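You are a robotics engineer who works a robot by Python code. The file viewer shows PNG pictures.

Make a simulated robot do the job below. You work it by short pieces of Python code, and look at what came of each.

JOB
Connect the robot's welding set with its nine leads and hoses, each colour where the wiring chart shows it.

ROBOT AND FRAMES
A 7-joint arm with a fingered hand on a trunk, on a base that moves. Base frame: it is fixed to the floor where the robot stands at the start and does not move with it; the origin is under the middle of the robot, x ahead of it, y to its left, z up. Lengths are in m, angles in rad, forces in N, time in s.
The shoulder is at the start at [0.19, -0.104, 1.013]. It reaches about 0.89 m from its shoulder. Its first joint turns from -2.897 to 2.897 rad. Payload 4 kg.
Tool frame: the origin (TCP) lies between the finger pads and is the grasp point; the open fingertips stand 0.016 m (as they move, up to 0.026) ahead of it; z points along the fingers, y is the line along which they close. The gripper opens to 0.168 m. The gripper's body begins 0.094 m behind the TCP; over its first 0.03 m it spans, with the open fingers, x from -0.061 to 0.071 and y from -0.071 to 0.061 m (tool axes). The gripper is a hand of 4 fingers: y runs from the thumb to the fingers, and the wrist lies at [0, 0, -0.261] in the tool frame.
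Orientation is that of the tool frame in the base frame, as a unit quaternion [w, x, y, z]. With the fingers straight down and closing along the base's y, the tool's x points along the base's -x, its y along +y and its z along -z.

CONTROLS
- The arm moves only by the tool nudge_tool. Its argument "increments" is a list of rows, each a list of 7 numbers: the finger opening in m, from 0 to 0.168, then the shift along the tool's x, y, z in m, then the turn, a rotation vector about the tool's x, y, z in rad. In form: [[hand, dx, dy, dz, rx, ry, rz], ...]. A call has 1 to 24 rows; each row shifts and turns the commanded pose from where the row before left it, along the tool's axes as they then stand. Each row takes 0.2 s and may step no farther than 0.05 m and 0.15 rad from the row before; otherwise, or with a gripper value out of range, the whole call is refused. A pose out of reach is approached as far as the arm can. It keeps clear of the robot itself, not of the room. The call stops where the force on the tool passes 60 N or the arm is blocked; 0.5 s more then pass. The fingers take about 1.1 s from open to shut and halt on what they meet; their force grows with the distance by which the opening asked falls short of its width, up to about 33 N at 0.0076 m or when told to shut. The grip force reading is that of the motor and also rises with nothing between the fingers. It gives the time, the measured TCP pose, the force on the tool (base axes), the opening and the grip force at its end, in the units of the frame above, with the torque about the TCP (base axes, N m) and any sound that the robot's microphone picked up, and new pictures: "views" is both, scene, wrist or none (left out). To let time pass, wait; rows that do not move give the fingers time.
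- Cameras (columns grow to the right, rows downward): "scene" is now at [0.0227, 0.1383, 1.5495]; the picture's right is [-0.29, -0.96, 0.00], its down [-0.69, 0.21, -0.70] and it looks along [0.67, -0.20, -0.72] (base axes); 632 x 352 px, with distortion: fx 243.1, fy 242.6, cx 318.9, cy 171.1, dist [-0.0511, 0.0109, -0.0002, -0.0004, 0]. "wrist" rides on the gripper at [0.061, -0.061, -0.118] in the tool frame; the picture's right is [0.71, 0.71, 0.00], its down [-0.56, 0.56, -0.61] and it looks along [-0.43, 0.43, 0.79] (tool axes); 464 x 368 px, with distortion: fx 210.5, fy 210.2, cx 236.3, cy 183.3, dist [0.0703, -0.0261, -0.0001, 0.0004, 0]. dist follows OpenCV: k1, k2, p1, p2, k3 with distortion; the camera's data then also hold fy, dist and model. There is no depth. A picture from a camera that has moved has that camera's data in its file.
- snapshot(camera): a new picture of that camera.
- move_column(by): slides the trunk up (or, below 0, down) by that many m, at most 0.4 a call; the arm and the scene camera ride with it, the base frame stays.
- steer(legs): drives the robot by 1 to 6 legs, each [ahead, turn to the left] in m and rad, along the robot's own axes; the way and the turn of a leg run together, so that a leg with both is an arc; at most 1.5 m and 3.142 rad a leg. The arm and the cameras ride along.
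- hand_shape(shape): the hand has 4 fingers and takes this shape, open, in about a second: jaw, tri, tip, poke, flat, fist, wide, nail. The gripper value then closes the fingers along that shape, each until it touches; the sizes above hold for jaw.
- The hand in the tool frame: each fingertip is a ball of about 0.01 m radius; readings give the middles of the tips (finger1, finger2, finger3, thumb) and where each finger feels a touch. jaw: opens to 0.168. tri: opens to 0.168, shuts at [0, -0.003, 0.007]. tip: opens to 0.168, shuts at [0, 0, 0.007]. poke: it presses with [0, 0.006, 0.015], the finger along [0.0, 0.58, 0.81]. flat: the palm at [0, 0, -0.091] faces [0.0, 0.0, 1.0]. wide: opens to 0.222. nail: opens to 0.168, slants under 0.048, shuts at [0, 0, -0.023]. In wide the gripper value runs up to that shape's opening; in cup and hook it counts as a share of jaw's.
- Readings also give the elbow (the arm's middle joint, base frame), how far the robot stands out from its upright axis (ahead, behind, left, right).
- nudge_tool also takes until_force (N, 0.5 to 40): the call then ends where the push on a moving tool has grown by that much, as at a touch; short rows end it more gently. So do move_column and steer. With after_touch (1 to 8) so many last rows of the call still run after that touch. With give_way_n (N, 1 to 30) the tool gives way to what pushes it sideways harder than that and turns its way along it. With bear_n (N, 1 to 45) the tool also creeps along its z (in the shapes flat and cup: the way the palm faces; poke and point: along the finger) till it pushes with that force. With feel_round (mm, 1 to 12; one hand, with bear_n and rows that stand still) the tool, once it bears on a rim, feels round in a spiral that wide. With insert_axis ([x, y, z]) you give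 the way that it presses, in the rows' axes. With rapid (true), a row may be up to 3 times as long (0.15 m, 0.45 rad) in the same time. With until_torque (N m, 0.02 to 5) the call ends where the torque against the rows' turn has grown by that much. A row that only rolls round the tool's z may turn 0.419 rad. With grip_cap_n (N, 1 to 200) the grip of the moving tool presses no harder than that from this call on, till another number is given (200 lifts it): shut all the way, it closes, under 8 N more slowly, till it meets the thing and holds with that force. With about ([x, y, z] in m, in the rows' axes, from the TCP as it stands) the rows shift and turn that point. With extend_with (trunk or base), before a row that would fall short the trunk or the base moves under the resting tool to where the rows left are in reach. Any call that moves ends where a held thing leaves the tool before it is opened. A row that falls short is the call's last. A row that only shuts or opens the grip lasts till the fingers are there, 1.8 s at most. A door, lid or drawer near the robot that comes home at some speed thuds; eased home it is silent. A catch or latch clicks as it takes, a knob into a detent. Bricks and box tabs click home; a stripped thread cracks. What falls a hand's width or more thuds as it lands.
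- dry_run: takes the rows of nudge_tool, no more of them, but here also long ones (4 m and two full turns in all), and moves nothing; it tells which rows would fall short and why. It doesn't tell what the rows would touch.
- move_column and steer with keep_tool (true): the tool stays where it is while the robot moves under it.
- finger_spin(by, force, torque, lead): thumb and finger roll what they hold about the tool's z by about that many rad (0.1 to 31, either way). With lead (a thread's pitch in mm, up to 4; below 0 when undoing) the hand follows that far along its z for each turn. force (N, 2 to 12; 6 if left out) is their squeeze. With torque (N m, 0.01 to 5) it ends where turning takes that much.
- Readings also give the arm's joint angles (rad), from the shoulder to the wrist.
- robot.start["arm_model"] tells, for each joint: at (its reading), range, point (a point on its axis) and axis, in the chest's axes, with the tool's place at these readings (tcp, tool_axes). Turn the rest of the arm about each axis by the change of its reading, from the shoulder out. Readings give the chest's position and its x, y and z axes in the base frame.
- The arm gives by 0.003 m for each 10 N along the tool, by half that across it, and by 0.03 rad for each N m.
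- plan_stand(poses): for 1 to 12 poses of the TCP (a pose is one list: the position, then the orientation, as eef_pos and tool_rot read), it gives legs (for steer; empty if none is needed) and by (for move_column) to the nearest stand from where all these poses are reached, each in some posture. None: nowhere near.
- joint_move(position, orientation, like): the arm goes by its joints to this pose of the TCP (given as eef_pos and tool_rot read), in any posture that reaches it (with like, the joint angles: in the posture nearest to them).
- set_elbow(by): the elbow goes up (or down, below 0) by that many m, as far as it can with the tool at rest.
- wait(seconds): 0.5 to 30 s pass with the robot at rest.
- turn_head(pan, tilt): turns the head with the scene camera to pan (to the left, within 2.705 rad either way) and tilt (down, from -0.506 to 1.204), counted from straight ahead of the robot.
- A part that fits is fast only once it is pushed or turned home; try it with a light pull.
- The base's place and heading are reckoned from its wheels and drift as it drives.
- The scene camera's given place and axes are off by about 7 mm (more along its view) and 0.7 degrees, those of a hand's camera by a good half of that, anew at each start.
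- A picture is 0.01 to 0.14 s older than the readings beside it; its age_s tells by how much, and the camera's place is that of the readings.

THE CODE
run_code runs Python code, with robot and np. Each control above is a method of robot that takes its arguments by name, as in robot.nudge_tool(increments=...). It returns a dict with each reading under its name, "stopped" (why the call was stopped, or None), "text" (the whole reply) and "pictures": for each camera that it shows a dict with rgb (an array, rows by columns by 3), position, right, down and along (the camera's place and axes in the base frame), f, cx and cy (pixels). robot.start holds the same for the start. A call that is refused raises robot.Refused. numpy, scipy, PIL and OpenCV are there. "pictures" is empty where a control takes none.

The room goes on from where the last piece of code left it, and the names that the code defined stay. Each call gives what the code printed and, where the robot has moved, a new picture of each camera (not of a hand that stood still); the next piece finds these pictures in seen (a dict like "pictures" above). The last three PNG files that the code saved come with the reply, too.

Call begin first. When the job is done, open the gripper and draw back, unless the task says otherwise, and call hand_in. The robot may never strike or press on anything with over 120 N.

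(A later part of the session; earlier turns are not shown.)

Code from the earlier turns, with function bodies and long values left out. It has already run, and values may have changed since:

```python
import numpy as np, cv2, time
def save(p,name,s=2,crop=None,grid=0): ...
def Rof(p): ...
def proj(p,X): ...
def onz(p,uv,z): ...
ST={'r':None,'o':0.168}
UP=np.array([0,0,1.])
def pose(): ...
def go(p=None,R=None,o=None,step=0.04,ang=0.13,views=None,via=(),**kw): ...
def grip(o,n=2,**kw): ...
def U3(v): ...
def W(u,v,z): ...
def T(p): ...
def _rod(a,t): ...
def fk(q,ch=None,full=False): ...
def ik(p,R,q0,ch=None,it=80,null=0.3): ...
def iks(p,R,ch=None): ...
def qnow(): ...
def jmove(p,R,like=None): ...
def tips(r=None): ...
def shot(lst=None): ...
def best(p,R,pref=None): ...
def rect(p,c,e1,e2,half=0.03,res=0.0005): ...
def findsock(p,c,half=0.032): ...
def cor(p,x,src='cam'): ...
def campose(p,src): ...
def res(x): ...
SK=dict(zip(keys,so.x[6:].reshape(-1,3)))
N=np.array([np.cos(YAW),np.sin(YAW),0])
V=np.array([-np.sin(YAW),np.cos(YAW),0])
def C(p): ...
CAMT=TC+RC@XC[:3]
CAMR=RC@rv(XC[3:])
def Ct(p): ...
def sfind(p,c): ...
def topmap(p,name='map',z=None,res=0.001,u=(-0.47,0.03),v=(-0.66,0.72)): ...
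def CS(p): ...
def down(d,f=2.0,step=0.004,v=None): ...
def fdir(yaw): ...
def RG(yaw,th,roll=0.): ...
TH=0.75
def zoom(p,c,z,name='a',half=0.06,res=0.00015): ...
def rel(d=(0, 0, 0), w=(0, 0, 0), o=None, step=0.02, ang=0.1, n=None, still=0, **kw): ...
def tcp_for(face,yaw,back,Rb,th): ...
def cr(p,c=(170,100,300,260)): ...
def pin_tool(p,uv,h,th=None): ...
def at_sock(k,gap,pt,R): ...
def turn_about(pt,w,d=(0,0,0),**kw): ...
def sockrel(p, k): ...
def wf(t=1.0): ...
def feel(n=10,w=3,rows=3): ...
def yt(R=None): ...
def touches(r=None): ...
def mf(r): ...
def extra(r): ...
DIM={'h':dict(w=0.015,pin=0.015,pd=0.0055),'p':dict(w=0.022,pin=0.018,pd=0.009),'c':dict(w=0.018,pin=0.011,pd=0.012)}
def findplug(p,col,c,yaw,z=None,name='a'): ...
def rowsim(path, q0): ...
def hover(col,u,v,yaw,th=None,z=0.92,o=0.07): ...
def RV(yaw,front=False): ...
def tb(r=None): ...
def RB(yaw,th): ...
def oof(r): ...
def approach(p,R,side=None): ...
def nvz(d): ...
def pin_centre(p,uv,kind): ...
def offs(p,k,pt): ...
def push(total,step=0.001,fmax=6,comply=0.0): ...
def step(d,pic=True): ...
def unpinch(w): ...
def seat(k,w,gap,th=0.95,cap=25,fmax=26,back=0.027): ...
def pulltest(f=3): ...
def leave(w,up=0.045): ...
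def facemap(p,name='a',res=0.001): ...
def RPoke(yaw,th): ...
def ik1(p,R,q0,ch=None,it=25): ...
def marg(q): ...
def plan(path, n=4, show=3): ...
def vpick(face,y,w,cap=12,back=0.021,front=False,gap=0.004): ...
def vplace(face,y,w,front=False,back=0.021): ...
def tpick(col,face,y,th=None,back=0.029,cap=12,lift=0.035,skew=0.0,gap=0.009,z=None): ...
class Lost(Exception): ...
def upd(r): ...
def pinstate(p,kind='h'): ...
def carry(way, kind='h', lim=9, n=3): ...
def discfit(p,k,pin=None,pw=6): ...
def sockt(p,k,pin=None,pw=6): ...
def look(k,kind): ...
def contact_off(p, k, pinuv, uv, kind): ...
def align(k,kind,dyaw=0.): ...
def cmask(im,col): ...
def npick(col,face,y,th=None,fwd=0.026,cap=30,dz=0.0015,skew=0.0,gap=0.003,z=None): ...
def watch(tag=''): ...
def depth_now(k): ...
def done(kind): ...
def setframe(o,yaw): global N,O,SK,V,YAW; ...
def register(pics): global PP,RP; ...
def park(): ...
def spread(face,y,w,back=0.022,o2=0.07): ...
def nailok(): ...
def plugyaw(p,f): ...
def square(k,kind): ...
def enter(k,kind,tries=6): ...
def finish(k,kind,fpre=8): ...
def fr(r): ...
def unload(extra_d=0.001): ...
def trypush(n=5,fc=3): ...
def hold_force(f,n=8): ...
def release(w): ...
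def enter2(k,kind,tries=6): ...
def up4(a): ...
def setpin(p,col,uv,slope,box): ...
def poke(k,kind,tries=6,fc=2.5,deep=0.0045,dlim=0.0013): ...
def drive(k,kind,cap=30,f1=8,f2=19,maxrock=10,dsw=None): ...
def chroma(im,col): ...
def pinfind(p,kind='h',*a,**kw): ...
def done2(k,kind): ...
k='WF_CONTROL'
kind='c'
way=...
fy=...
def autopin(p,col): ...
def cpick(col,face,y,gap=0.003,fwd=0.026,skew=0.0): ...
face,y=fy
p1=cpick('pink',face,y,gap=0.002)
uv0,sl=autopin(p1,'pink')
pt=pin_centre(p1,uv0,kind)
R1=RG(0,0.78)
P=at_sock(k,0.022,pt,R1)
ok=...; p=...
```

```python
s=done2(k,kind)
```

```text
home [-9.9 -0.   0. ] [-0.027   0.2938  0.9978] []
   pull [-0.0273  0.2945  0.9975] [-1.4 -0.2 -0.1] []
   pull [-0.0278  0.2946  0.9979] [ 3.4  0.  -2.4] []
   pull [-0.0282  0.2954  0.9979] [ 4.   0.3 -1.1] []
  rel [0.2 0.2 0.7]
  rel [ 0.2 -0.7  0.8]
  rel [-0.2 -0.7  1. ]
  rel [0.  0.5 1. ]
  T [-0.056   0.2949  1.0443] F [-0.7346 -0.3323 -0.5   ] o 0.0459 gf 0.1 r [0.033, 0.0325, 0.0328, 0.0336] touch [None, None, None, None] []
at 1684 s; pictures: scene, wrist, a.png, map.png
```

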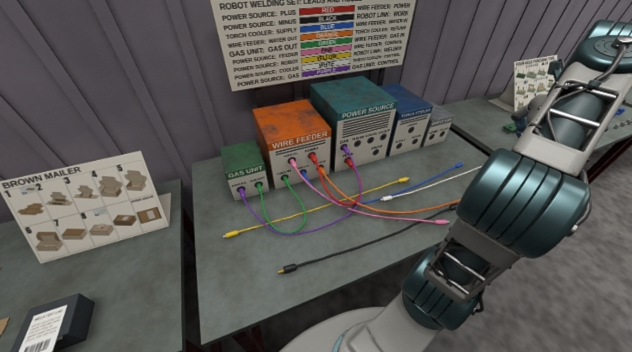

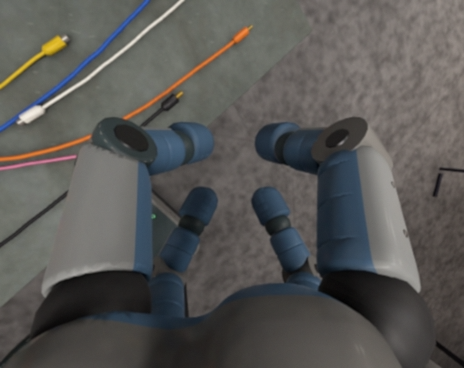

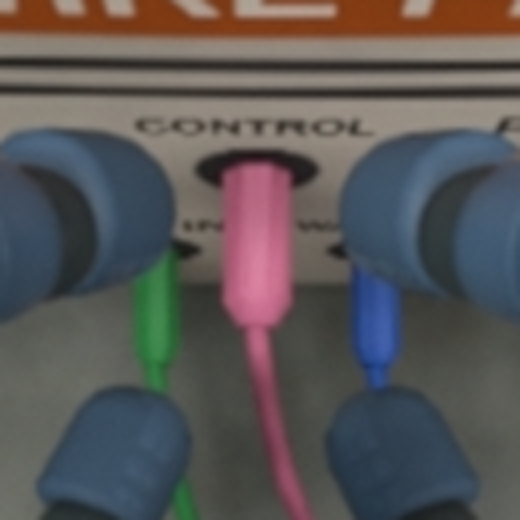

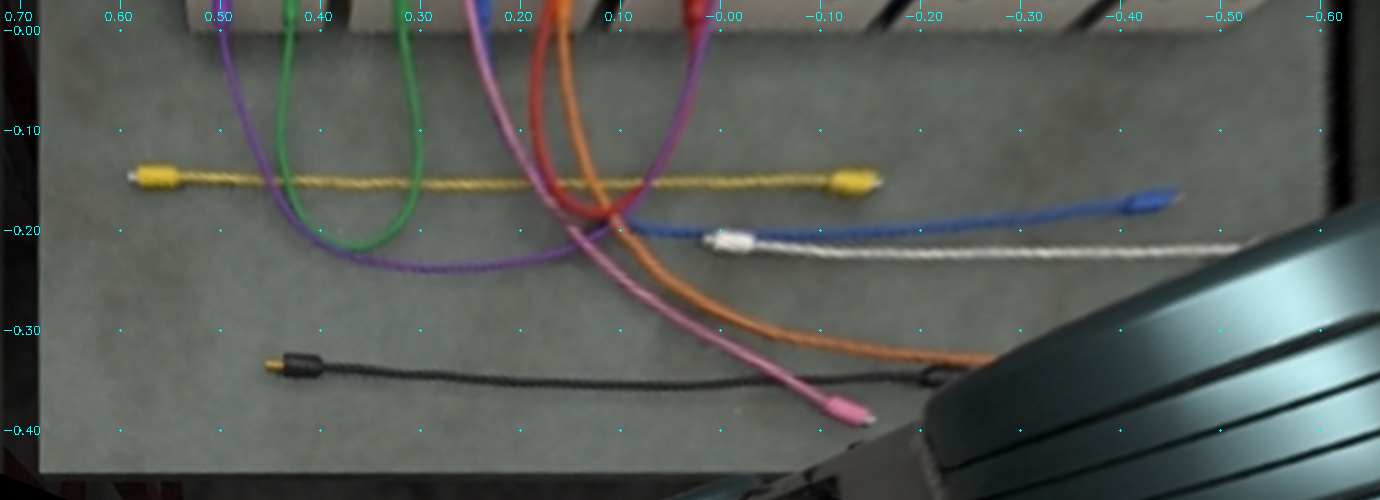

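```python
k='PS_FEEDER';y=-2.05;face=W(-0.388,-0.145,0.859)
for yy,fc in [(-2.05,face),(-1.65,W(-0.268,-0.19,0.859))]:
    g=fc-fdir(yy)*0.026+UP*0.02;print(yy)
    o=plan([(g+UP*0.12,RG(yy,TH)),(g,RG(yy,TH)),(W(-0.27,-0.12,0.94),RG(-1.25,TH)),(W(-0.18,-0.05,0.97),RG(-0.6,0.78)),(SK[k]-N*0.025+UP*0.018,RG(0,0.8))])
g=face-fdir(y)*0.015;g[2]=0.93
o=plan([(g+UP*0.08,RV(y)),(g-UP*0.06,RV(y))])
r=jmove(g+UP*0.08,RV(y),o[0][1]);go(g,o=0.07)
p=shot();fy=findplug(p,'pink',face-fdir(y)*0.02,y,z=0.859);print(T(fy[0]),fy[1])
```

```text
-2.05
  plan -0.04 [-0.6   1.57  0.68  1.35  0.77  0.54  2.83] [-0.6   1.68  1.07  0.66 -0.96  0.69  2.17]
  plan -0.11 [-0.4   1.37  0.54  1.58  0.74  0.47  2.9 ] [-0.4   1.47  0.82  1.14 -0.83  0.54  1.96]
  plan -0.18 [-0.2   1.14  0.43  1.76  0.73  0.43  2.97] [-0.2   1.25  0.67  1.4  -0.77  0.46  1.87]
-1.65
  plan 0.25 [-0.6   1.56  0.81  1.09  0.53  0.54  2.6 ] [-0.6   1.68  1.07  0.66 -0.96  0.69  2.17]
  plan 0.19 [-0.4   1.35  0.66  1.36  0.51  0.45  2.67] [-0.4   1.47  0.82  1.14 -0.83  0.54  1.96]
  plan 0.13 [-0.2   1.13  0.54  1.56  0.5   0.38  2.72] [-0.2   1.25  0.67  1.4  -0.77  0.46  1.87]
  plan 0.77 [ 0.6   0.66  0.31  1.59 -0.    1.23  0.  ] [0.6  0.66 0.53 1.79 0.   0.82 0.  ]
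  plan 0.76 [ 1.6  -0.74  0.34  1.56  0.    1.24  0.4 ] [ 1.6  -0.74  0.55  1.76  0.    0.83  0.4 ]
  plan 0.73 [ 0.4   0.92  0.4   1.46  0.    1.27 -0.06] [ 0.4   0.92  0.6   1.67  0.    0.87 -0.06]
plug [-0.3899 -0.1435  0.859 ] yaw -1.973 len 0.0472 w 0.019
[-0.3899 -0.1435  0.859 ] -1.9726195942264995
at 1687 s; pictures: scene, wrist, a.png
```

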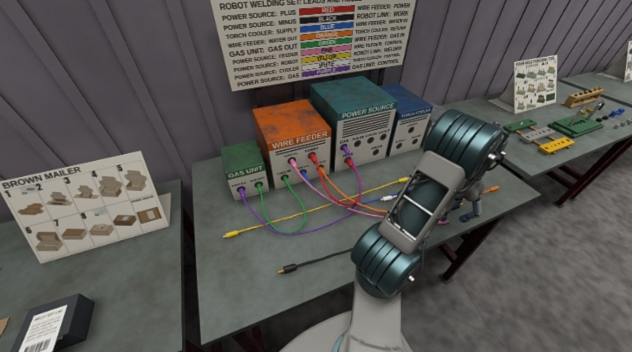

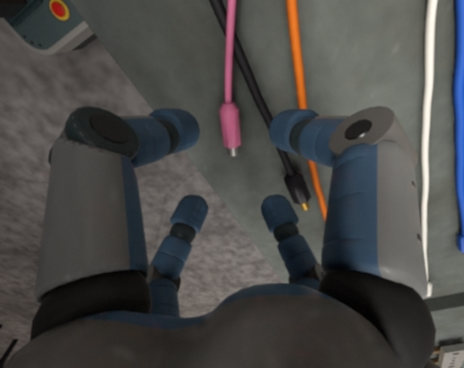

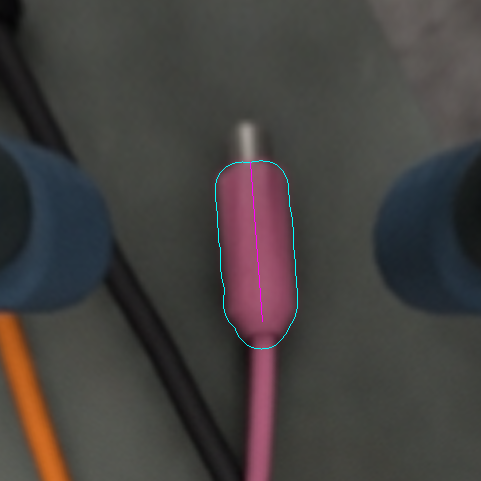

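```python
face,y=fy
def sweep(u,v,d,yaw,back=0.008):
    c=W(u,v,0);c[2]=0
    go(c+UP*0.905,RV(yaw),o=oof(0.011));go(c+UP*0.882,step=0.008,until_force=4)
    down(0.018,3,0.002);tb();rel(UP*0.0008)
    r=rel(d,step=0.004,until_force=6,still=1);tb()
    rel(-d/np.linalg.norm(d)*back,step=0.004);rel(UP*0.045,step=0.015)
sweep(-0.374,-0.178,N*0.024,-1.6)
g=face-fdir(y)*0.015;g[2]=0.93;go(g,RV(y),o=0.07)
p=shot();fy=findplug(p,'pink',face-fdir(y)*0.02,y,z=0.859);print(T(fy[0]),fy[1])
```

```text
T [-0.3738 -0.1771  0.8679] F [-0.0565 -0.5973  0.9   ] o 0.0037 gf 0.2 r [0.0123, 0.0115, 0.0126, 0.012] touch [None, None, None, None] [] stopped in row 9: the force on the tool changed by as much a
  T [-0.3492 -0.1774  0.8708] F [-0.2987  0.0283 -0.2   ] o 0.0037 gf 0.1 r [0.0123, 0.0115, 0.0126, 0.012] touch [None, None, None, None] [] 
plug [-0.3861 -0.1372  0.859 ] yaw -2.223 len 0.0467 w 0.0197
[-0.3861 -0.1372  0.859 ] -2.2227428161892924
at 1698 s; pictures: scene, wrist, a.png
```

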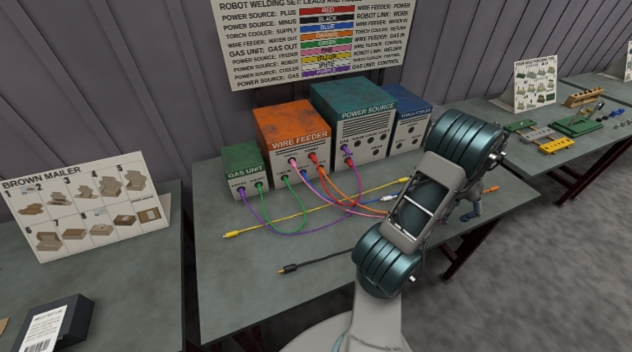

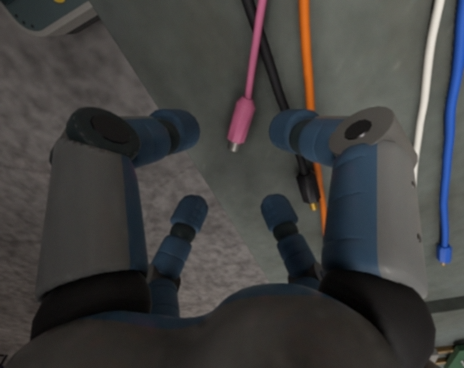

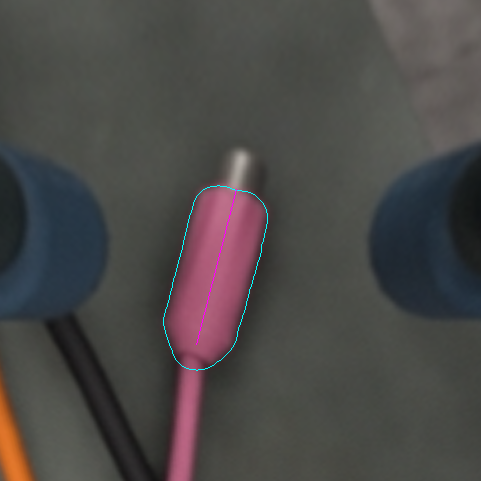

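```python
face,y=fy;ST['guard']=True
vpick(face,y,0.018,cap=12,back=0.021,gap=0.002)
p0=shot()
y2=-1.62;fc=W(-0.262,-0.19,0.859);g=fc-fdir(y2)*0.021;g[2]=0.905
go((pose()[0]+g)/2+UP*0.005,RV(-1.9),step=0.015,ang=0.06,until_force=6);tb()
go(g,RV(y2),step=0.015,ang=0.06,until_force=6);tb()
p=shot();save(np.hstack([p0['rgb'],p['rgb']]),'b',1.5)
```

```text
T [-0.3715 -0.1191  0.8691] F [ 0.043  -0.6068  0.8   ] o 0.0335 gf 0.0 r [0.0265, 0.0259, 0.026, 0.0264] touch [None, None, None, [0.0026, -0.028, 0.0186]] [] stopped in row 9: the force on the tool changed by as much a
  T [-0.3715 -0.1189  0.8687] F [-0.153  -0.2366  0.74  ] o 0.0265 gf 12.4 r [0.0219, 0.0193, 0.0186, 0.0211] touch [[0.0163, -0.0034, 0.0057], [-0.0041, 0.0154, 0.0051], [-0.0154, 0.0046, 0.0044], [0.0042, -0.0152, 0.005]] [] 
  T [-0.3719 -0.1203  0.8984] F [-0.109  -0.0901  0.5   ] o 0.0268 gf 8.5 r [0.021, 0.0165, 0.0171, 0.0196] touch [[0.015, -0.0026, 0.0065], [-0.0028, 0.0142, 0.0043], [-0.014, 0.0031, 0.0046], [0.0042, -0.0148, 0.0066]] [] 
  T [-0.3175 -0.1441  0.9066] F [-0.526  -0.2516 -0.9   ] o 0.0265 gf 8.6 r [0.0209, 0.0175, 0.0183, 0.0196] touch [[0.0158, -0.0025, 0.0061], [-0.0028, 0.0153, 0.0052], [-0.0151, 0.0037, 0.0049], [0.0028, -0.0148, 0.0058]] [] 
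  T [-0.2597 -0.1704  0.9048] F [-0.6121  0.9619 -0.6   ] o 0.0279 gf 8.5 r [0.0209, 0.0188, 0.0183, 0.0204] touch [[0.0151, -0.0031, 0.0052], [-0.003, 0.0156, 0.0044], [-0.0149, 0.003, 0.0041], [0.0033, -0.0138, 0.0053]] []
at 1712 s; pictures: scene, wrist, b.png
```

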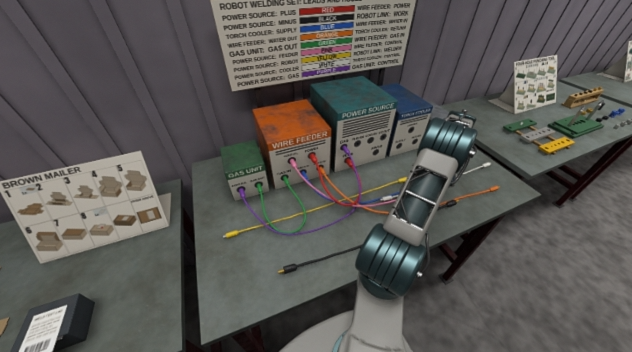

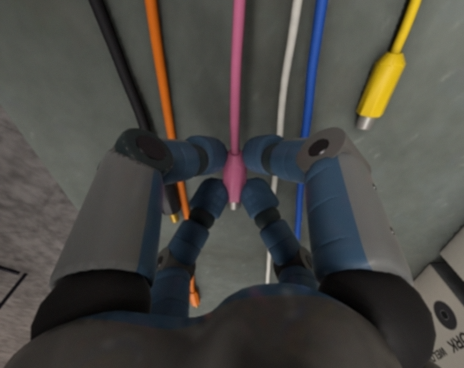

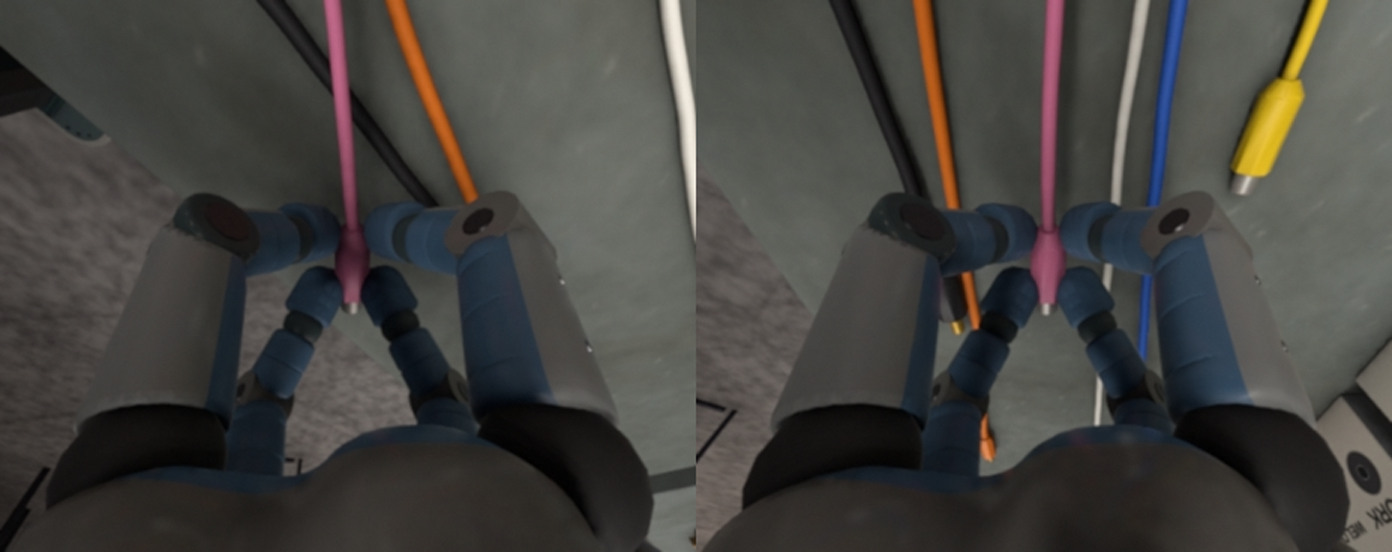

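```python
def setdown(w,extra_o=0.004):
    g=pose()[0].copy();g[2]=0.885
    go(g,step=0.008,until_force=4);r=down(0.024,2.5,0.002);tb()
    ST['guard']=False;grip(oof((w/2+0.0077+extra_o)*2**.5),3,grip_cap_n=200);rel(UP*0.055,step=0.015,still=2);ST['guard']=True
rel(-N*0.006);setdown(0.018)
p=shot();fy=findplug(p,'pink',fc-fdir(y2)*0.02,y2,z=0.859);print(T(fy[0]),fy[1]);face,y=fy
g=face-fdir(y)*0.026+UP*0.02
way=[(W(-0.262,-0.155,0.915),RG(y+0.1,TH)),(W(-0.235,-0.115,0.94),RG(-1.2,TH)),(W(-0.18,-0.05,0.97),RG(-0.65,0.77)),(W(-0.11,0.0,0.995),RG(-0.2,0.78))]
path=[(g+UP*0.12,RG(y,TH)),(g,RG(y,TH))]+way+[(SK[k]-N*0.025+UP*0.018,RG(0,0.8))]
o=plan(path)
```

```text
T [-0.2667 -0.1678  0.8661] F [0.7103 1.1382 1.2   ] o 0.0272 gf 10.6 r [0.0209, 0.0176, 0.0179, 0.0203] touch [[0.0152, -0.0023, 0.0044], [-0.0028, 0.0145, 0.0053], [-0.0148, 0.0029, 0.0037], [0.0025, -0.0155, 0.0061]] [] stopped in row 11: the force on the tool changed by as much 
plug [-0.268 -0.193  0.859] yaw -1.624 len 0.0475 w 0.0185
[-0.268 -0.193  0.859] -1.6244809985057984
  plan 0.27 [-0.6   1.57  0.81  1.11  0.5   0.53  2.59] [-0.6   1.68  1.08  0.66 -0.96  0.69  2.17]
  plan 0.22 [-0.4   1.37  0.66  1.37  0.47  0.43  2.65] [-0.4   1.47  0.82  1.14 -0.83  0.54  1.96]
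  plan 0.16 [-0.2   1.15  0.53  1.57  0.47  0.37  2.7 ] [-0.2   1.25  0.67  1.4  -0.77  0.46  1.87]
at 1720 s; pictures: scene, wrist, a.png
```

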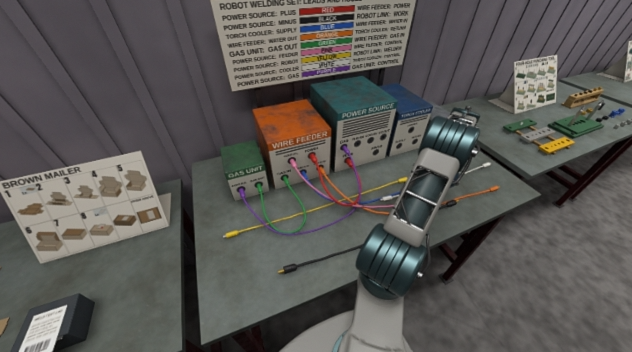

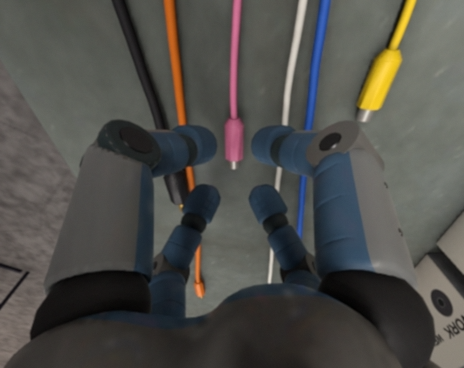

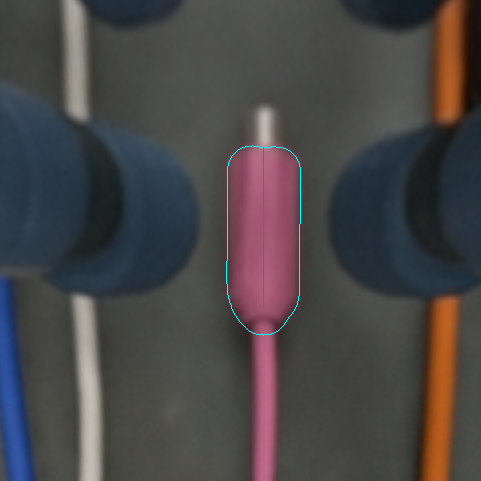

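```python
go(pose()[0]+UP*0.07)
r=jmove(*path[0],o[0][1]);print(qnow())
c=T(face-fdir(y)*0.02);fy=hover('pink',c[0],c[1],y);face,y=fy
p1=cpick('pink',face,y);uv0,sl=autopin(p1,'pink');print(sl,ST['h'])
setpin(p1,'pink',uv0,sl,(222,142,246,154));ST['guard']=True
pt=pin_centre(p1,uv0,kind);print(pt)
R1=RG(0,0.78);P=at_sock(k,0.022,pt,R1);print(T(P))
p=carry(way+[(P,R1)],kind,lim=3)
save(p,'b',4,crop=(160,60,310,230))
```

```text
[-0.543  1.517  0.747  1.183  0.489  0.518  2.602]
plug [-0.268  -0.1892  0.859 ] yaw -1.624 len 0.0445 w 0.0185
plug [-0.2679 -0.19    0.859 ] yaw -1.62 len 0.0445 w 0.0183
  T [-0.2654 -0.1641  0.8795] F [-0.0807  0.2085  1.9   ] o 0.0344 gf 0.0 r [0.026, 0.0259, 0.0265, 0.0256] touch [None, [-0.0062, 0.0272, 0.0178], [-0.0264, 0.0061, 0.0187], None] [] stopped in row 9: the force on the tool changed by as much a
  T [-0.2655 -0.1641  0.8795] F [0.1199 0.0992 0.07  ] o 0.0089 gf 21.8 r [0.0081, 0.0199, 0.0209, 0.006] touch [None, [-0.0035, 0.0146, 0.0064], [-0.0171, 0.0044, 0.0065], None] [] 
  T [-0.2654 -0.1641  0.8795] F [ 0.0616  0.0143 -0.05  ] o 0.0087 gf 17.3 r [0.0085, 0.0199, 0.0209, 0.0082] touch [None, [-0.0033, 0.0159, 0.0055], [-0.0166, 0.004, 0.0067], None] [] 
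  T [-0.2661 -0.1617  0.8903] F [-0.0304  0.1033 -0.45  ] o 0.0087 gf 17.2 r [0.0085, 0.0199, 0.0209, 0.0082] touch [None, [-0.0036, 0.016, 0.0059], [-0.0173, 0.0043, 0.0059], None] [] 
  pin [233.27 134.71] contrast 89 rear x 233.59
0.005506855788984059 -0.020499999999999963
[ 0.0089 -0.0096  0.0402]
[-0.0592  0.0153  1.0002]
   at [-0.2627 -0.156   0.9148] -1.53 pin [233.2 134.7] r [0.0199, 0.0209] [ 0.3 -0.2 -0.2] q7 2.655
   at [-0.2348 -0.1136  0.941 ] -1.2 pin [233.5 134.8] r [0.0199, 0.0209] [-0.3 -0.1 -0.3] q7 2.436
   at [-0.2067 -0.0844  0.955 ] -0.92 pin [233.6 134.8] r [0.0199, 0.0209] [-0.2 -0.3 -0.3] q7 2.239
   at [-0.1814 -0.0506  0.9687] -0.65 pin [233.5 134.9] r [0.0199, 0.0209] [-0.2  0.4  0. ] q7 2.059
   at [-0.1454 -0.0243  0.9837] -0.43 pin [233.4 134.9] r [0.0199, 0.0209] [ 0.4 -0.1 -0.2] q7 1.976
   at [-0.1095 -0.0003  0.994 ] -0.2 pin [233.2 135. ] r [0.0199, 0.0209] [-0.  -0.2 -0.5] q7 1.897
   at [-0.0597  0.0158  0.999 ] -0.01 pin [232.9 135.1] r [0.0199, 0.0209] [ 0.4 -0.2 -0.3] q7 1.929
at 1751 s; pictures: scene, wrist, a.png, b.png
```

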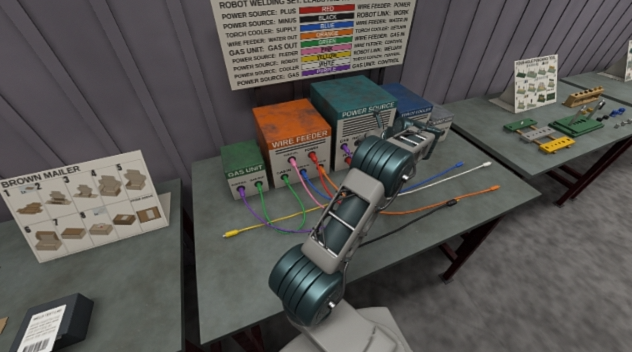

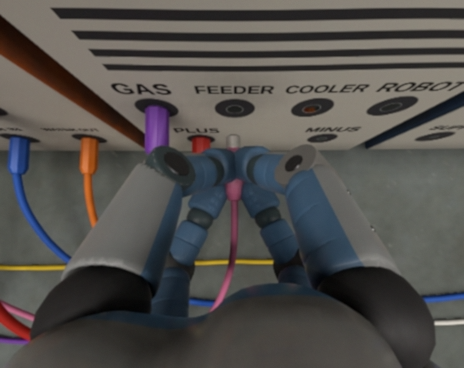

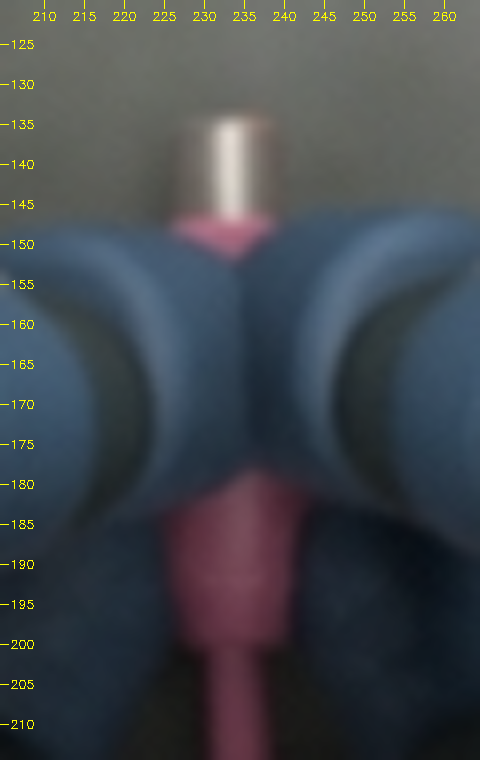

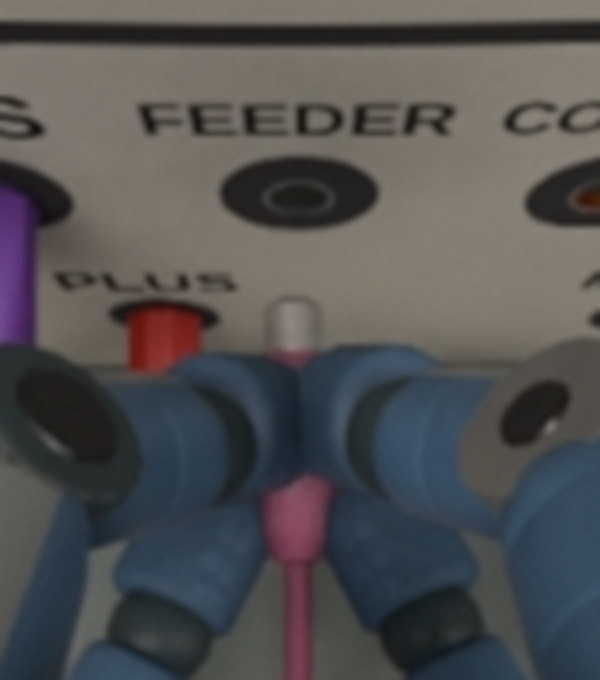

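```python
ST['guard']=False;ST['h']=-0.0197
ok=enter2(k,kind,4);print(ok,T(pose()[0]),yt(),qnow())
if ok:
    ok=drive(k,kind,cap=22,maxrock=5,dsw=0.0045);print(ok)
    p=shot();save(p,'b',5,crop=(180,90,290,220))
```

```text
far [ 0.0234 -0.0017  0.0003] 317 [233.  135.1]
 near [0.0045 0.0008 0.0002] 297 [233.  134.9] [-0.254  -0.1367 -0.11  ]
  [ 0.0019 -0.0001 -0.0009] yaw -0.015
  try 0 moved 0.007 [-0.0338  0.0144  0.9992] F [-2.   0.8 -0.5] depth 0.0023 off [ 0.26 -6.22] pin-hole [ 0.22 -4.51] 186
True [-0.0336  0.0145  0.9992] (np.float64(-0.0037503006480773225), np.float64(0.7741800123619133), np.float64(0.000554133467430526)) [-0.405  1.485  0.799  1.143 -0.827  0.578  1.965]
   [-6.7 -0.1 -0.8] [-0.0306  0.014   0.9999] dep 0.0054 [-0.003  0.771 -0.002] r [0.0199, 0.0209] [] stopped in row 3: the held thing left the tool; the commande
   [-9.5  0.8 -0.2] [-0.0292  0.013   1.0005] dep 0.0066 [-0.001  0.764 -0.005] r [0.0199, 0.0209] [] 
   [-5.5  1.4  0.1] [-0.0281  0.0147  0.9993] dep 0.0067 [ 0.002  0.761 -0.007] r [0.0185, 0.0209] [] stopped in row 2: the held thing left the tool; the commande
   [-11.4   1.2  -0.1] [-0.0281  0.0131  1.    ] dep 0.0072 [-0.004  0.755 -0.007] r [0.0185, 0.0209] [] 
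   [-11.3   1.1  -0.2] [-0.025   0.0142  0.999 ] dep 0.0118 [-0.004  0.753 -0.009] r [0.0185, 0.0209] ['heard: snap'] 
True
at 1780 s; pictures: scene, wrist, a.png, b.png
```

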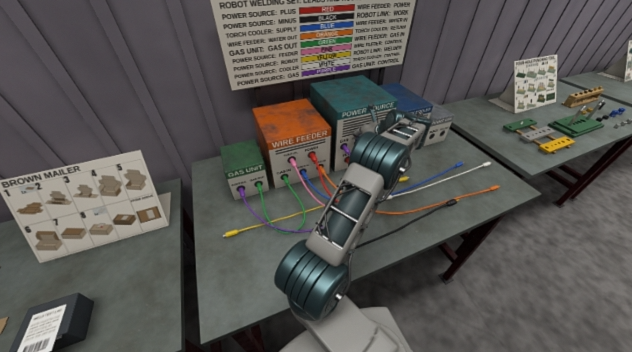

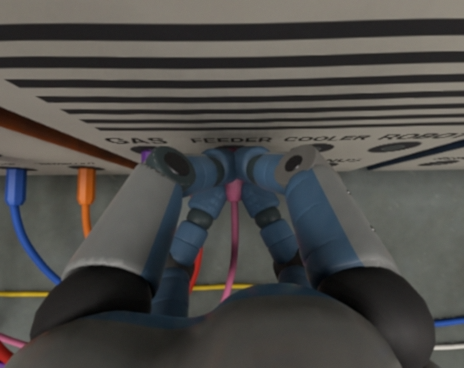

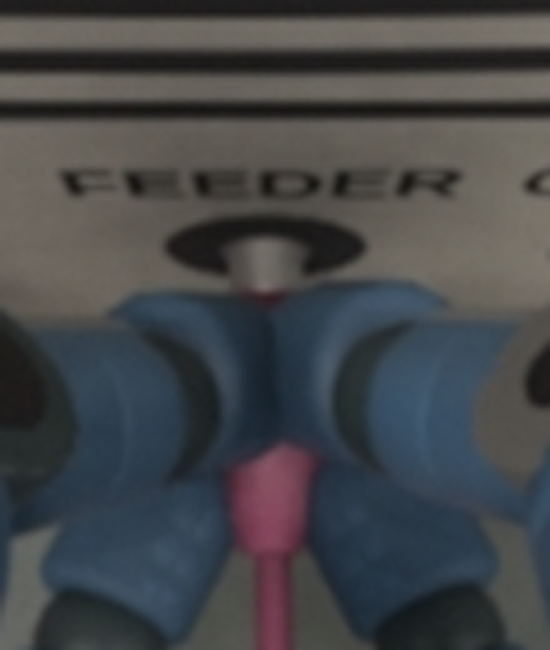

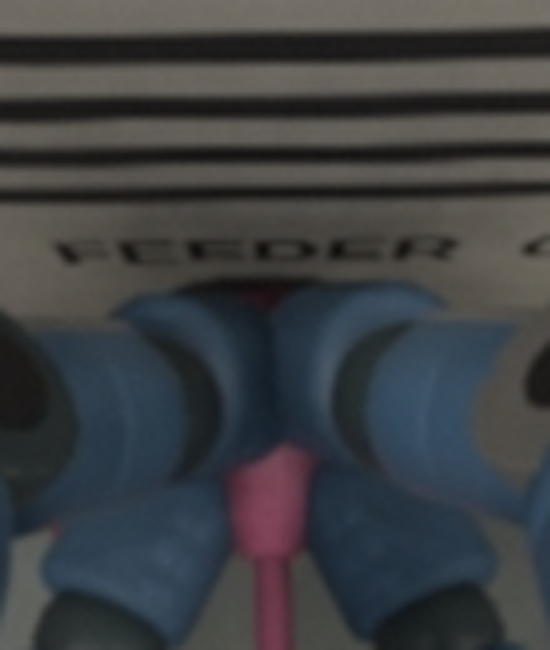

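```python
s=done2(k,kind)
```

```text
home [-10.9   1.6   0.3] [-0.0247  0.0141  0.9991] []
   pull [-0.0251  0.0148  0.9992] [-4.2 -1.  -0. ] []
   pull [-0.0254  0.0141  0.9997] [ 1.1 -1.  -0.1] []
   pull [-0.0256  0.0142  0.9996] [ 5.8 -1.6  0.1] []
  rel [ 1.7  1.1 -0.6]
  rel [ 8.4 -0.1 -1. ]
  rel [ 0.4 -0.3  0. ]
  rel [ 0.2  0.1 -0.2]
  T [-0.0531  0.0145  1.0456] F [0.1749 0.787  0.3   ] o 0.0469 gf 0.0 r [0.032, 0.0322, 0.0324, 0.0311] touch [None, None, None, None] []
at 1799 s; pictures: scene, wrist, a.png, map.png
```

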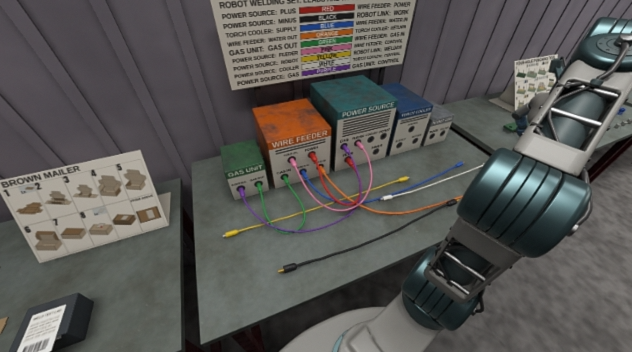

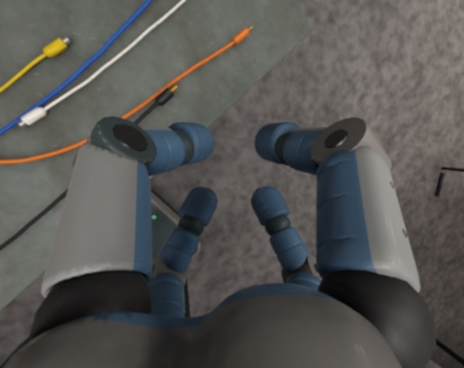

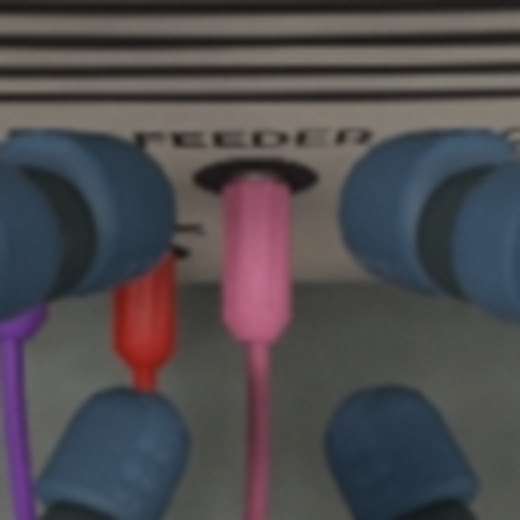

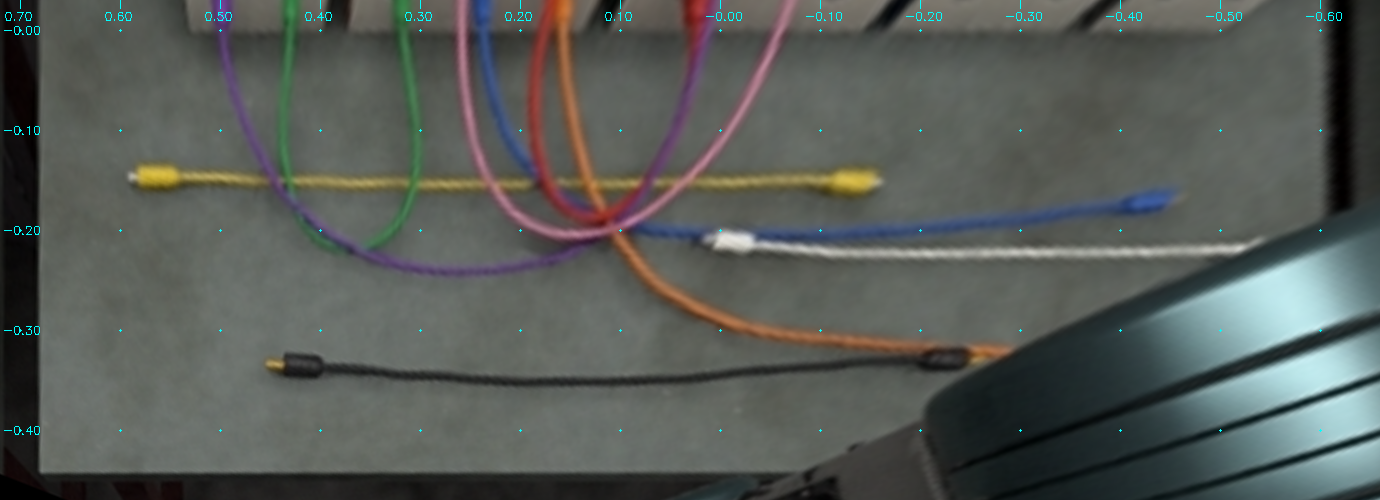

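```python
def viewsock(k,first=False,dz=0.055,du=0.05,tilt=0.78):
    P=SK[k]-N*du+UP*dz;R=RG(0,tilt)
    if first:
        o=plan([(P+UP*0.09-N*0.06,R),(P,R)],show=1);jmove(P+UP*0.09-N*0.06,R,o[0][1])
    go(P,R,o=0.07,step=0.03,until_force=None);rel(still=2)
    p=shot();uv=proj(C(p),SK[k]);x,y_=np.round(uv).astype(int)
    im=cv2.resize(p['rgb'][y_-12:y_+28,x-22:x+22],None,fx=7,fy=7,interpolation=cv2.INTER_CUBIC).copy()
    cv2.putText(im,k,(3,14),cv2.FONT_HERSHEY_SIMPLEX,0.5,(255,255,0),1);return im
ims=[viewsock('PS_FEEDER',True),viewsock('PS_GAS'),viewsock('WF_POWER'),viewsock('WF_CONTROL')]
go(SK['GU_CONTROL']-N*0.08+UP*0.13,step=0.03);ims.append(viewsock('GU_CONTROL'));ims.append(viewsock('GU_GASOUT'))
from PIL import Image
Image.fromarray(np.vstack([np.hstack(ims[:3]),np.hstack(ims[3:])])).save('a.png');print(qnow())
```

```text
plan 0.8 [ 1.4  -0.84  0.15  1.67 -0.47  0.58  2.2 ] [ 1.4  -0.94  0.42  1.61 -0.34  0.37  2.14]
[ 0.668 -1.388  0.337  2.058  0.482  0.093  2.861]
at 1817 s; pictures: scene, wrist, a.png
```

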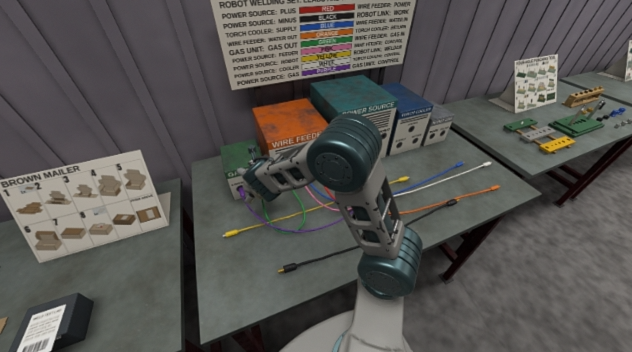

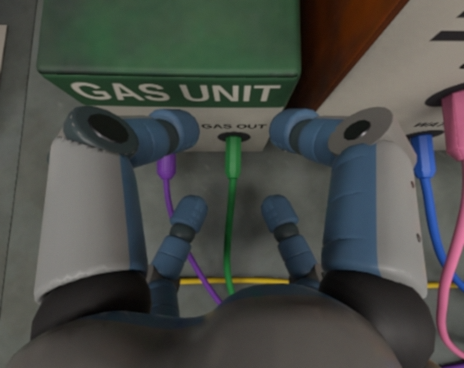

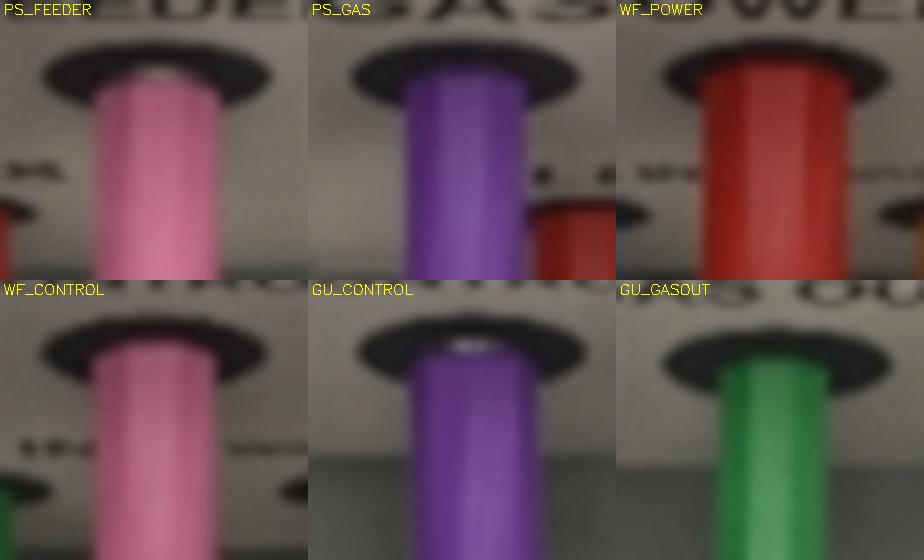

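```python
def repress(k,kind,first=True,fmax=15,du=0.036,cap=16):
    w=DIM[kind]['w'];rc=(w/2+0.0077)*2**.5;R=RG(0,0.8);P=SK[k]-N*du+UP*0.0165;ST['guard']=False
    if first:
        o=plan([(P+UP*0.11-N*0.06,R),(P,R)],show=1);a=pose()[0]
        if a[2]<P[2]+0.09: go(a+UP*(P[2]+0.10-a[2])-N*0.04)
        jmove(P+UP*0.11-N*0.06,R,o[0][1])
    go(P+UP*0.035-N*0.005,R,o=oof(rc+0.006),step=0.02);rel(still=2)
    p=shot();pc=C(p);uv=proj(pc,SK[k]-N*0.02);x,y_=np.round(uv).astype(int)
    band=p['rgb'][y_-4:y_+5,x-22:x+23].astype(float).mean(0);ref=band[20:25].mean(0);n_=lambda a:a/np.linalg.norm(a,axis=-1,keepdims=True)
    m=np.linalg.norm(n_(band)-n_(ref),axis=1)<0.5*np.linalg.norm(n_(band[[0,-1]].mean(0))-n_(ref));i=22;j=22
    while i>0 and m[i-1]: i-=1
    while j<44 and m[j+1]: j+=1
    X=onz(pc,np.array([x-22+(i+j)/2,y_]),SK[k][2]);X=p['eef']+p['Rt']@(CAMT+CAMR@Rof(pc).T@(X-pc['position']));dv=float(np.clip((X-p['eef'])@V,-0.003,0.003));print('  lateral',round(dv,4),j-i+1)
    if not 10<j-i<34: dv=0
    rel(V*dv+N*0.005-UP*0.035,step=0.008,until_force=4);r=rel(still=3);ST['F0']=mf(r);tb()
    grip(0.0,2,grip_cap_n=cap);tb();pa=shot()
    r=push(0.014,step=0.001,fmax=fmax,comply=1.0)
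    if extra(r) and fr(r)[0]>-fmax: r=push(0.004,step=0.001,fmax=fmax-2,comply=1.0)
    pb=shot()
    letgo(w)
    im=viewsock(k);ST['guard']=True
    return np.hstack([cv2.resize(cr(q,(180,110,290,220)),(280,280),interpolation=cv2.INTER_CUBIC) for q in (pa,pb)]+[im])
def letgo(w):
    rc=(w/2+0.0077)*2**.5
    for i in range(6):
        F=fr(ST['r'])
        if F[0]>-4: break
        rel(-N*float(np.clip((-F[0]-3)/3000,0.0005,0.003)),still=2)
    r=grip(0.0,3,grip_cap_n=2.5);print('  soft',fr(r),r['gripper_force'])
    r=rel(-N*0.002,o=oof(rc-0.003),n=1,still=3);print('  rel',fr(r),r['gripper_force'])
    r=rel(-N*0.004,o=oof(rc+0.003),n=2,still=2);print('  rel',fr(r))
    r=rel(-N*0.008,o=oof(rc+0.009),n=2,still=1,grip_cap_n=200);print('  rel',fr(r))
    r=rel(UP*0.035-N*0.005,until_force=5);tb()
im=repress('GU_CONTROL','c');Image.fromarray(im).save('a.png')
```

```text
plan 0.66 [-1.6   1.63  0.24  1.89 -0.02  0.21  2.34] [-1.6   1.62  0.65  1.68 -0.02  0.01  2.34]
  lateral -0.0023 19
  T [-0.0354  0.4978  0.9212] F [0.0492 0.0958 0.2   ] o 0.0407 gf 0.1 r [0.0298, 0.0286, 0.0299, 0.0307] touch [None, None, None, None] [] 
  T [-0.0366  0.498   0.921 ] F [-0.2812  0.107   0.16  ] o 0.0015 gf 4.9 r [0.0136, 0.017, 0.0157, 0.0054] touch [None, [-0.0029, 0.012, 0.0095], [-0.01, 0.0026, 0.01], None] [] 
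    [-0.0363  0.498   0.9214] [-4.3  0.4 -0.3] o 0.0014 5.3 [] 
    [-0.0361  0.498   0.9215] [-5.9 -0.4  0.1] o 0.0014 4.8 [] 
    [-0.0348  0.4974  0.9221] [-7.1 -0.4 -0.1] o 0.0014 4.9 [] 
    [-0.0347  0.4974  0.9216] [-7.9 -0.3  0.6] o 0.0014 4.3 [] 
    [-0.0351  0.4962  0.923 ] [-10.2   0.3   0.9] o 0.0015 5.0 [] 
    [-0.0348  0.4967  0.9235] [-10.6   0.4   1.1] o 0.0018 5.0 [] 
    [-0.033   0.4994  0.9227] [-12.6  -0.1   0.8] o 0.0018 4.5 [] 
    [-0.0326  0.4996  0.923 ] [-13.8   0.3   1.6] o 0.0019 5.0 [] 
    [-0.0333  0.4975  0.9234] [-16.1   0.7   2.8] o 0.0019 4.5 [] 
  soft [-3.   0.4  1.9] 2.7
  rel [ 0.1 -0.   0.1] 0.0
  rel [-0.5 -0.3 -0.4]
  rel [ 0.9 -0.3  0.2]
  T [-0.0549  0.4974  0.9557] F [-0.9243 -0.2139 -0.2   ] o 0.0459 gf 0.1 r [0.0321, 0.0324, 0.0332, 0.033] touch [None, None, None, None] []
at 1851 s; pictures: scene, wrist, a.png
```

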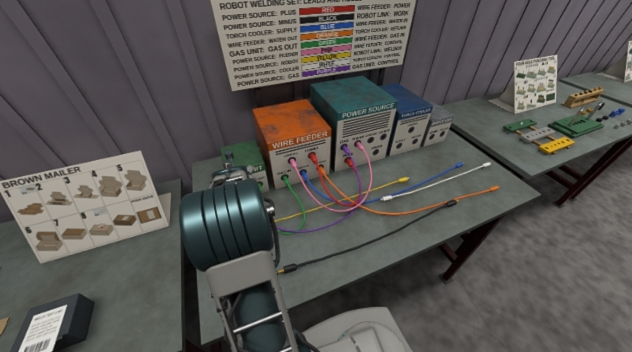

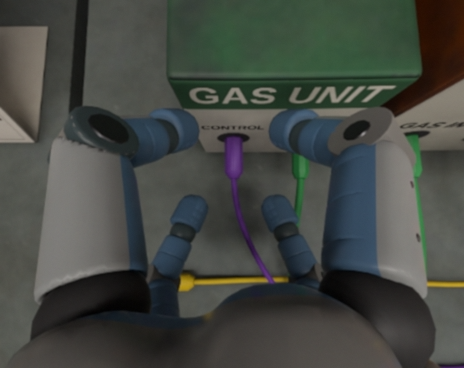

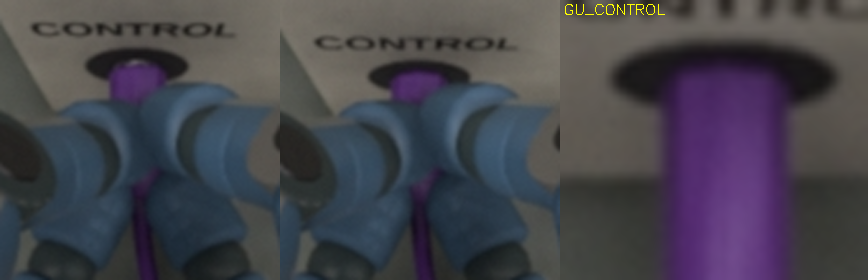

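```python
go(pose()[0]+UP*0.16-N*0.08,step=0.04)
im=repress('PS_FEEDER','c');Image.fromarray(im).save('a.png')
```

```text
plan 0.83 [ 1.4  -0.86  0.2   1.68 -0.44  0.5   2.18] [ 1.4  -0.95  0.52  1.61 -0.33  0.25  2.11]
STOPPED stopped in row 6: the force on the tool passed its limit at 62 N (the readings are from after the stop); the commanded pose is now the measured one
  off by [0.0018 0.3814 0.0394] 0.439
code163:9: RuntimeWarning: Mean of empty slice.
  band=p['rgb'][y_-4:y_+5,x-22:x+23].astype(float).mean(0);ref=band[20:25].mean(0);n_=lambda a:a/np.linalg.norm(a,axis=-1,keepdims=True)
numpy/_core/_methods.py:136: RuntimeWarning: invalid value encountered in divide
  ret = um.true_divide(
Traceback (most recent call last):
  File "code164", line 2, in <module>
    im=repress('PS_FEEDER','c');Image.fromarray(im).save('a.png')
  File "code163", line 10, in repress
    m=np.linalg.norm(n_(band)-n_(ref),axis=1)<0.5*np.linalg.norm(n_(band[[0,-1]].mean(0))-n_(ref));i=22;j=22
                                                                    ~~~~^^^^^^^^
IndexError: index 0 is out of bounds for axis 0 with size 0
at 1860 s; hardest force stop 68 N; pictures: scene, wrist
```

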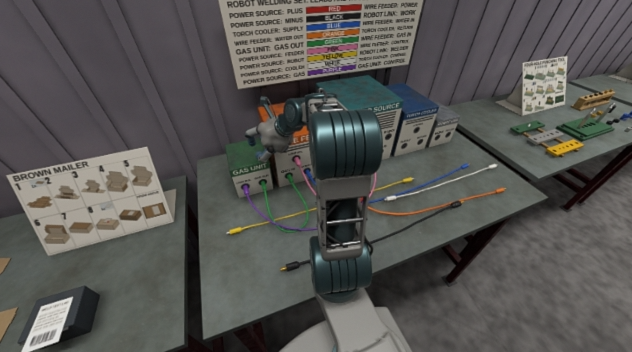

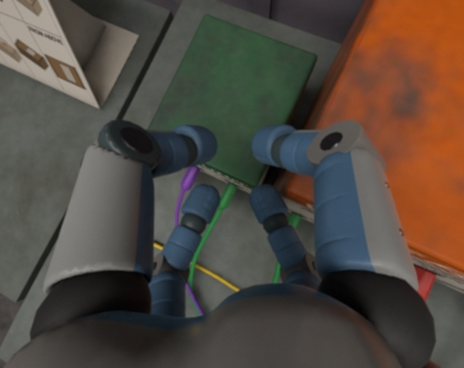

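```python
r=ST['r'];print(r['text'][:1500]);print(T(pose()[0]),yt(),qnow())
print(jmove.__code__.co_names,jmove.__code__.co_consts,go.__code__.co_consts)
q=qnow();pp,RR,pts,axs=fk(q,None,True);print([np.round(T(x),3) for x in pts])
s=seen['scene'];save(s,'a',4,crop=(200,60,470,240))
```

```text
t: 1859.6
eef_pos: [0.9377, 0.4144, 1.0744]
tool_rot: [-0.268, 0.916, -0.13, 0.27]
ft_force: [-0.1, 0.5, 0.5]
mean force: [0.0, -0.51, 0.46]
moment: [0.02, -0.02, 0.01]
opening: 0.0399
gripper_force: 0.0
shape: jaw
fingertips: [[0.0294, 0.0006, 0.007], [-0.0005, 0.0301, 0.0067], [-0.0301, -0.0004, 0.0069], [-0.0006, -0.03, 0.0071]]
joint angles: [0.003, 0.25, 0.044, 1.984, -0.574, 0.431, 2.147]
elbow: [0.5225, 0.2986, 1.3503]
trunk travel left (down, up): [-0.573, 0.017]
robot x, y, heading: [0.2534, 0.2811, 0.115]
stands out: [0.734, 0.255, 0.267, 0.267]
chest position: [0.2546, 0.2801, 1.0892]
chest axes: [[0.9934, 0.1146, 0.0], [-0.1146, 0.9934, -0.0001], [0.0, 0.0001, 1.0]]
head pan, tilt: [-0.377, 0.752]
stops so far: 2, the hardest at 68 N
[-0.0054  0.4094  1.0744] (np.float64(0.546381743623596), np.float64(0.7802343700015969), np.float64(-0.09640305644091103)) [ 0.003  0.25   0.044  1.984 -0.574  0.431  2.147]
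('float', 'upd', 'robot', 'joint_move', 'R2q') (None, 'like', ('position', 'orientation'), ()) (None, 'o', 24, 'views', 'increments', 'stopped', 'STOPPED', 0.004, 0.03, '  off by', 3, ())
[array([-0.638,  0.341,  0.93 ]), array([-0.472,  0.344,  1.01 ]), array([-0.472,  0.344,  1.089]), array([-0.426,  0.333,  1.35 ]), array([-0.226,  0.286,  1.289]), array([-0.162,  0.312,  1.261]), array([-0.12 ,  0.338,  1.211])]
at 1860 s; pictures: a.png
```

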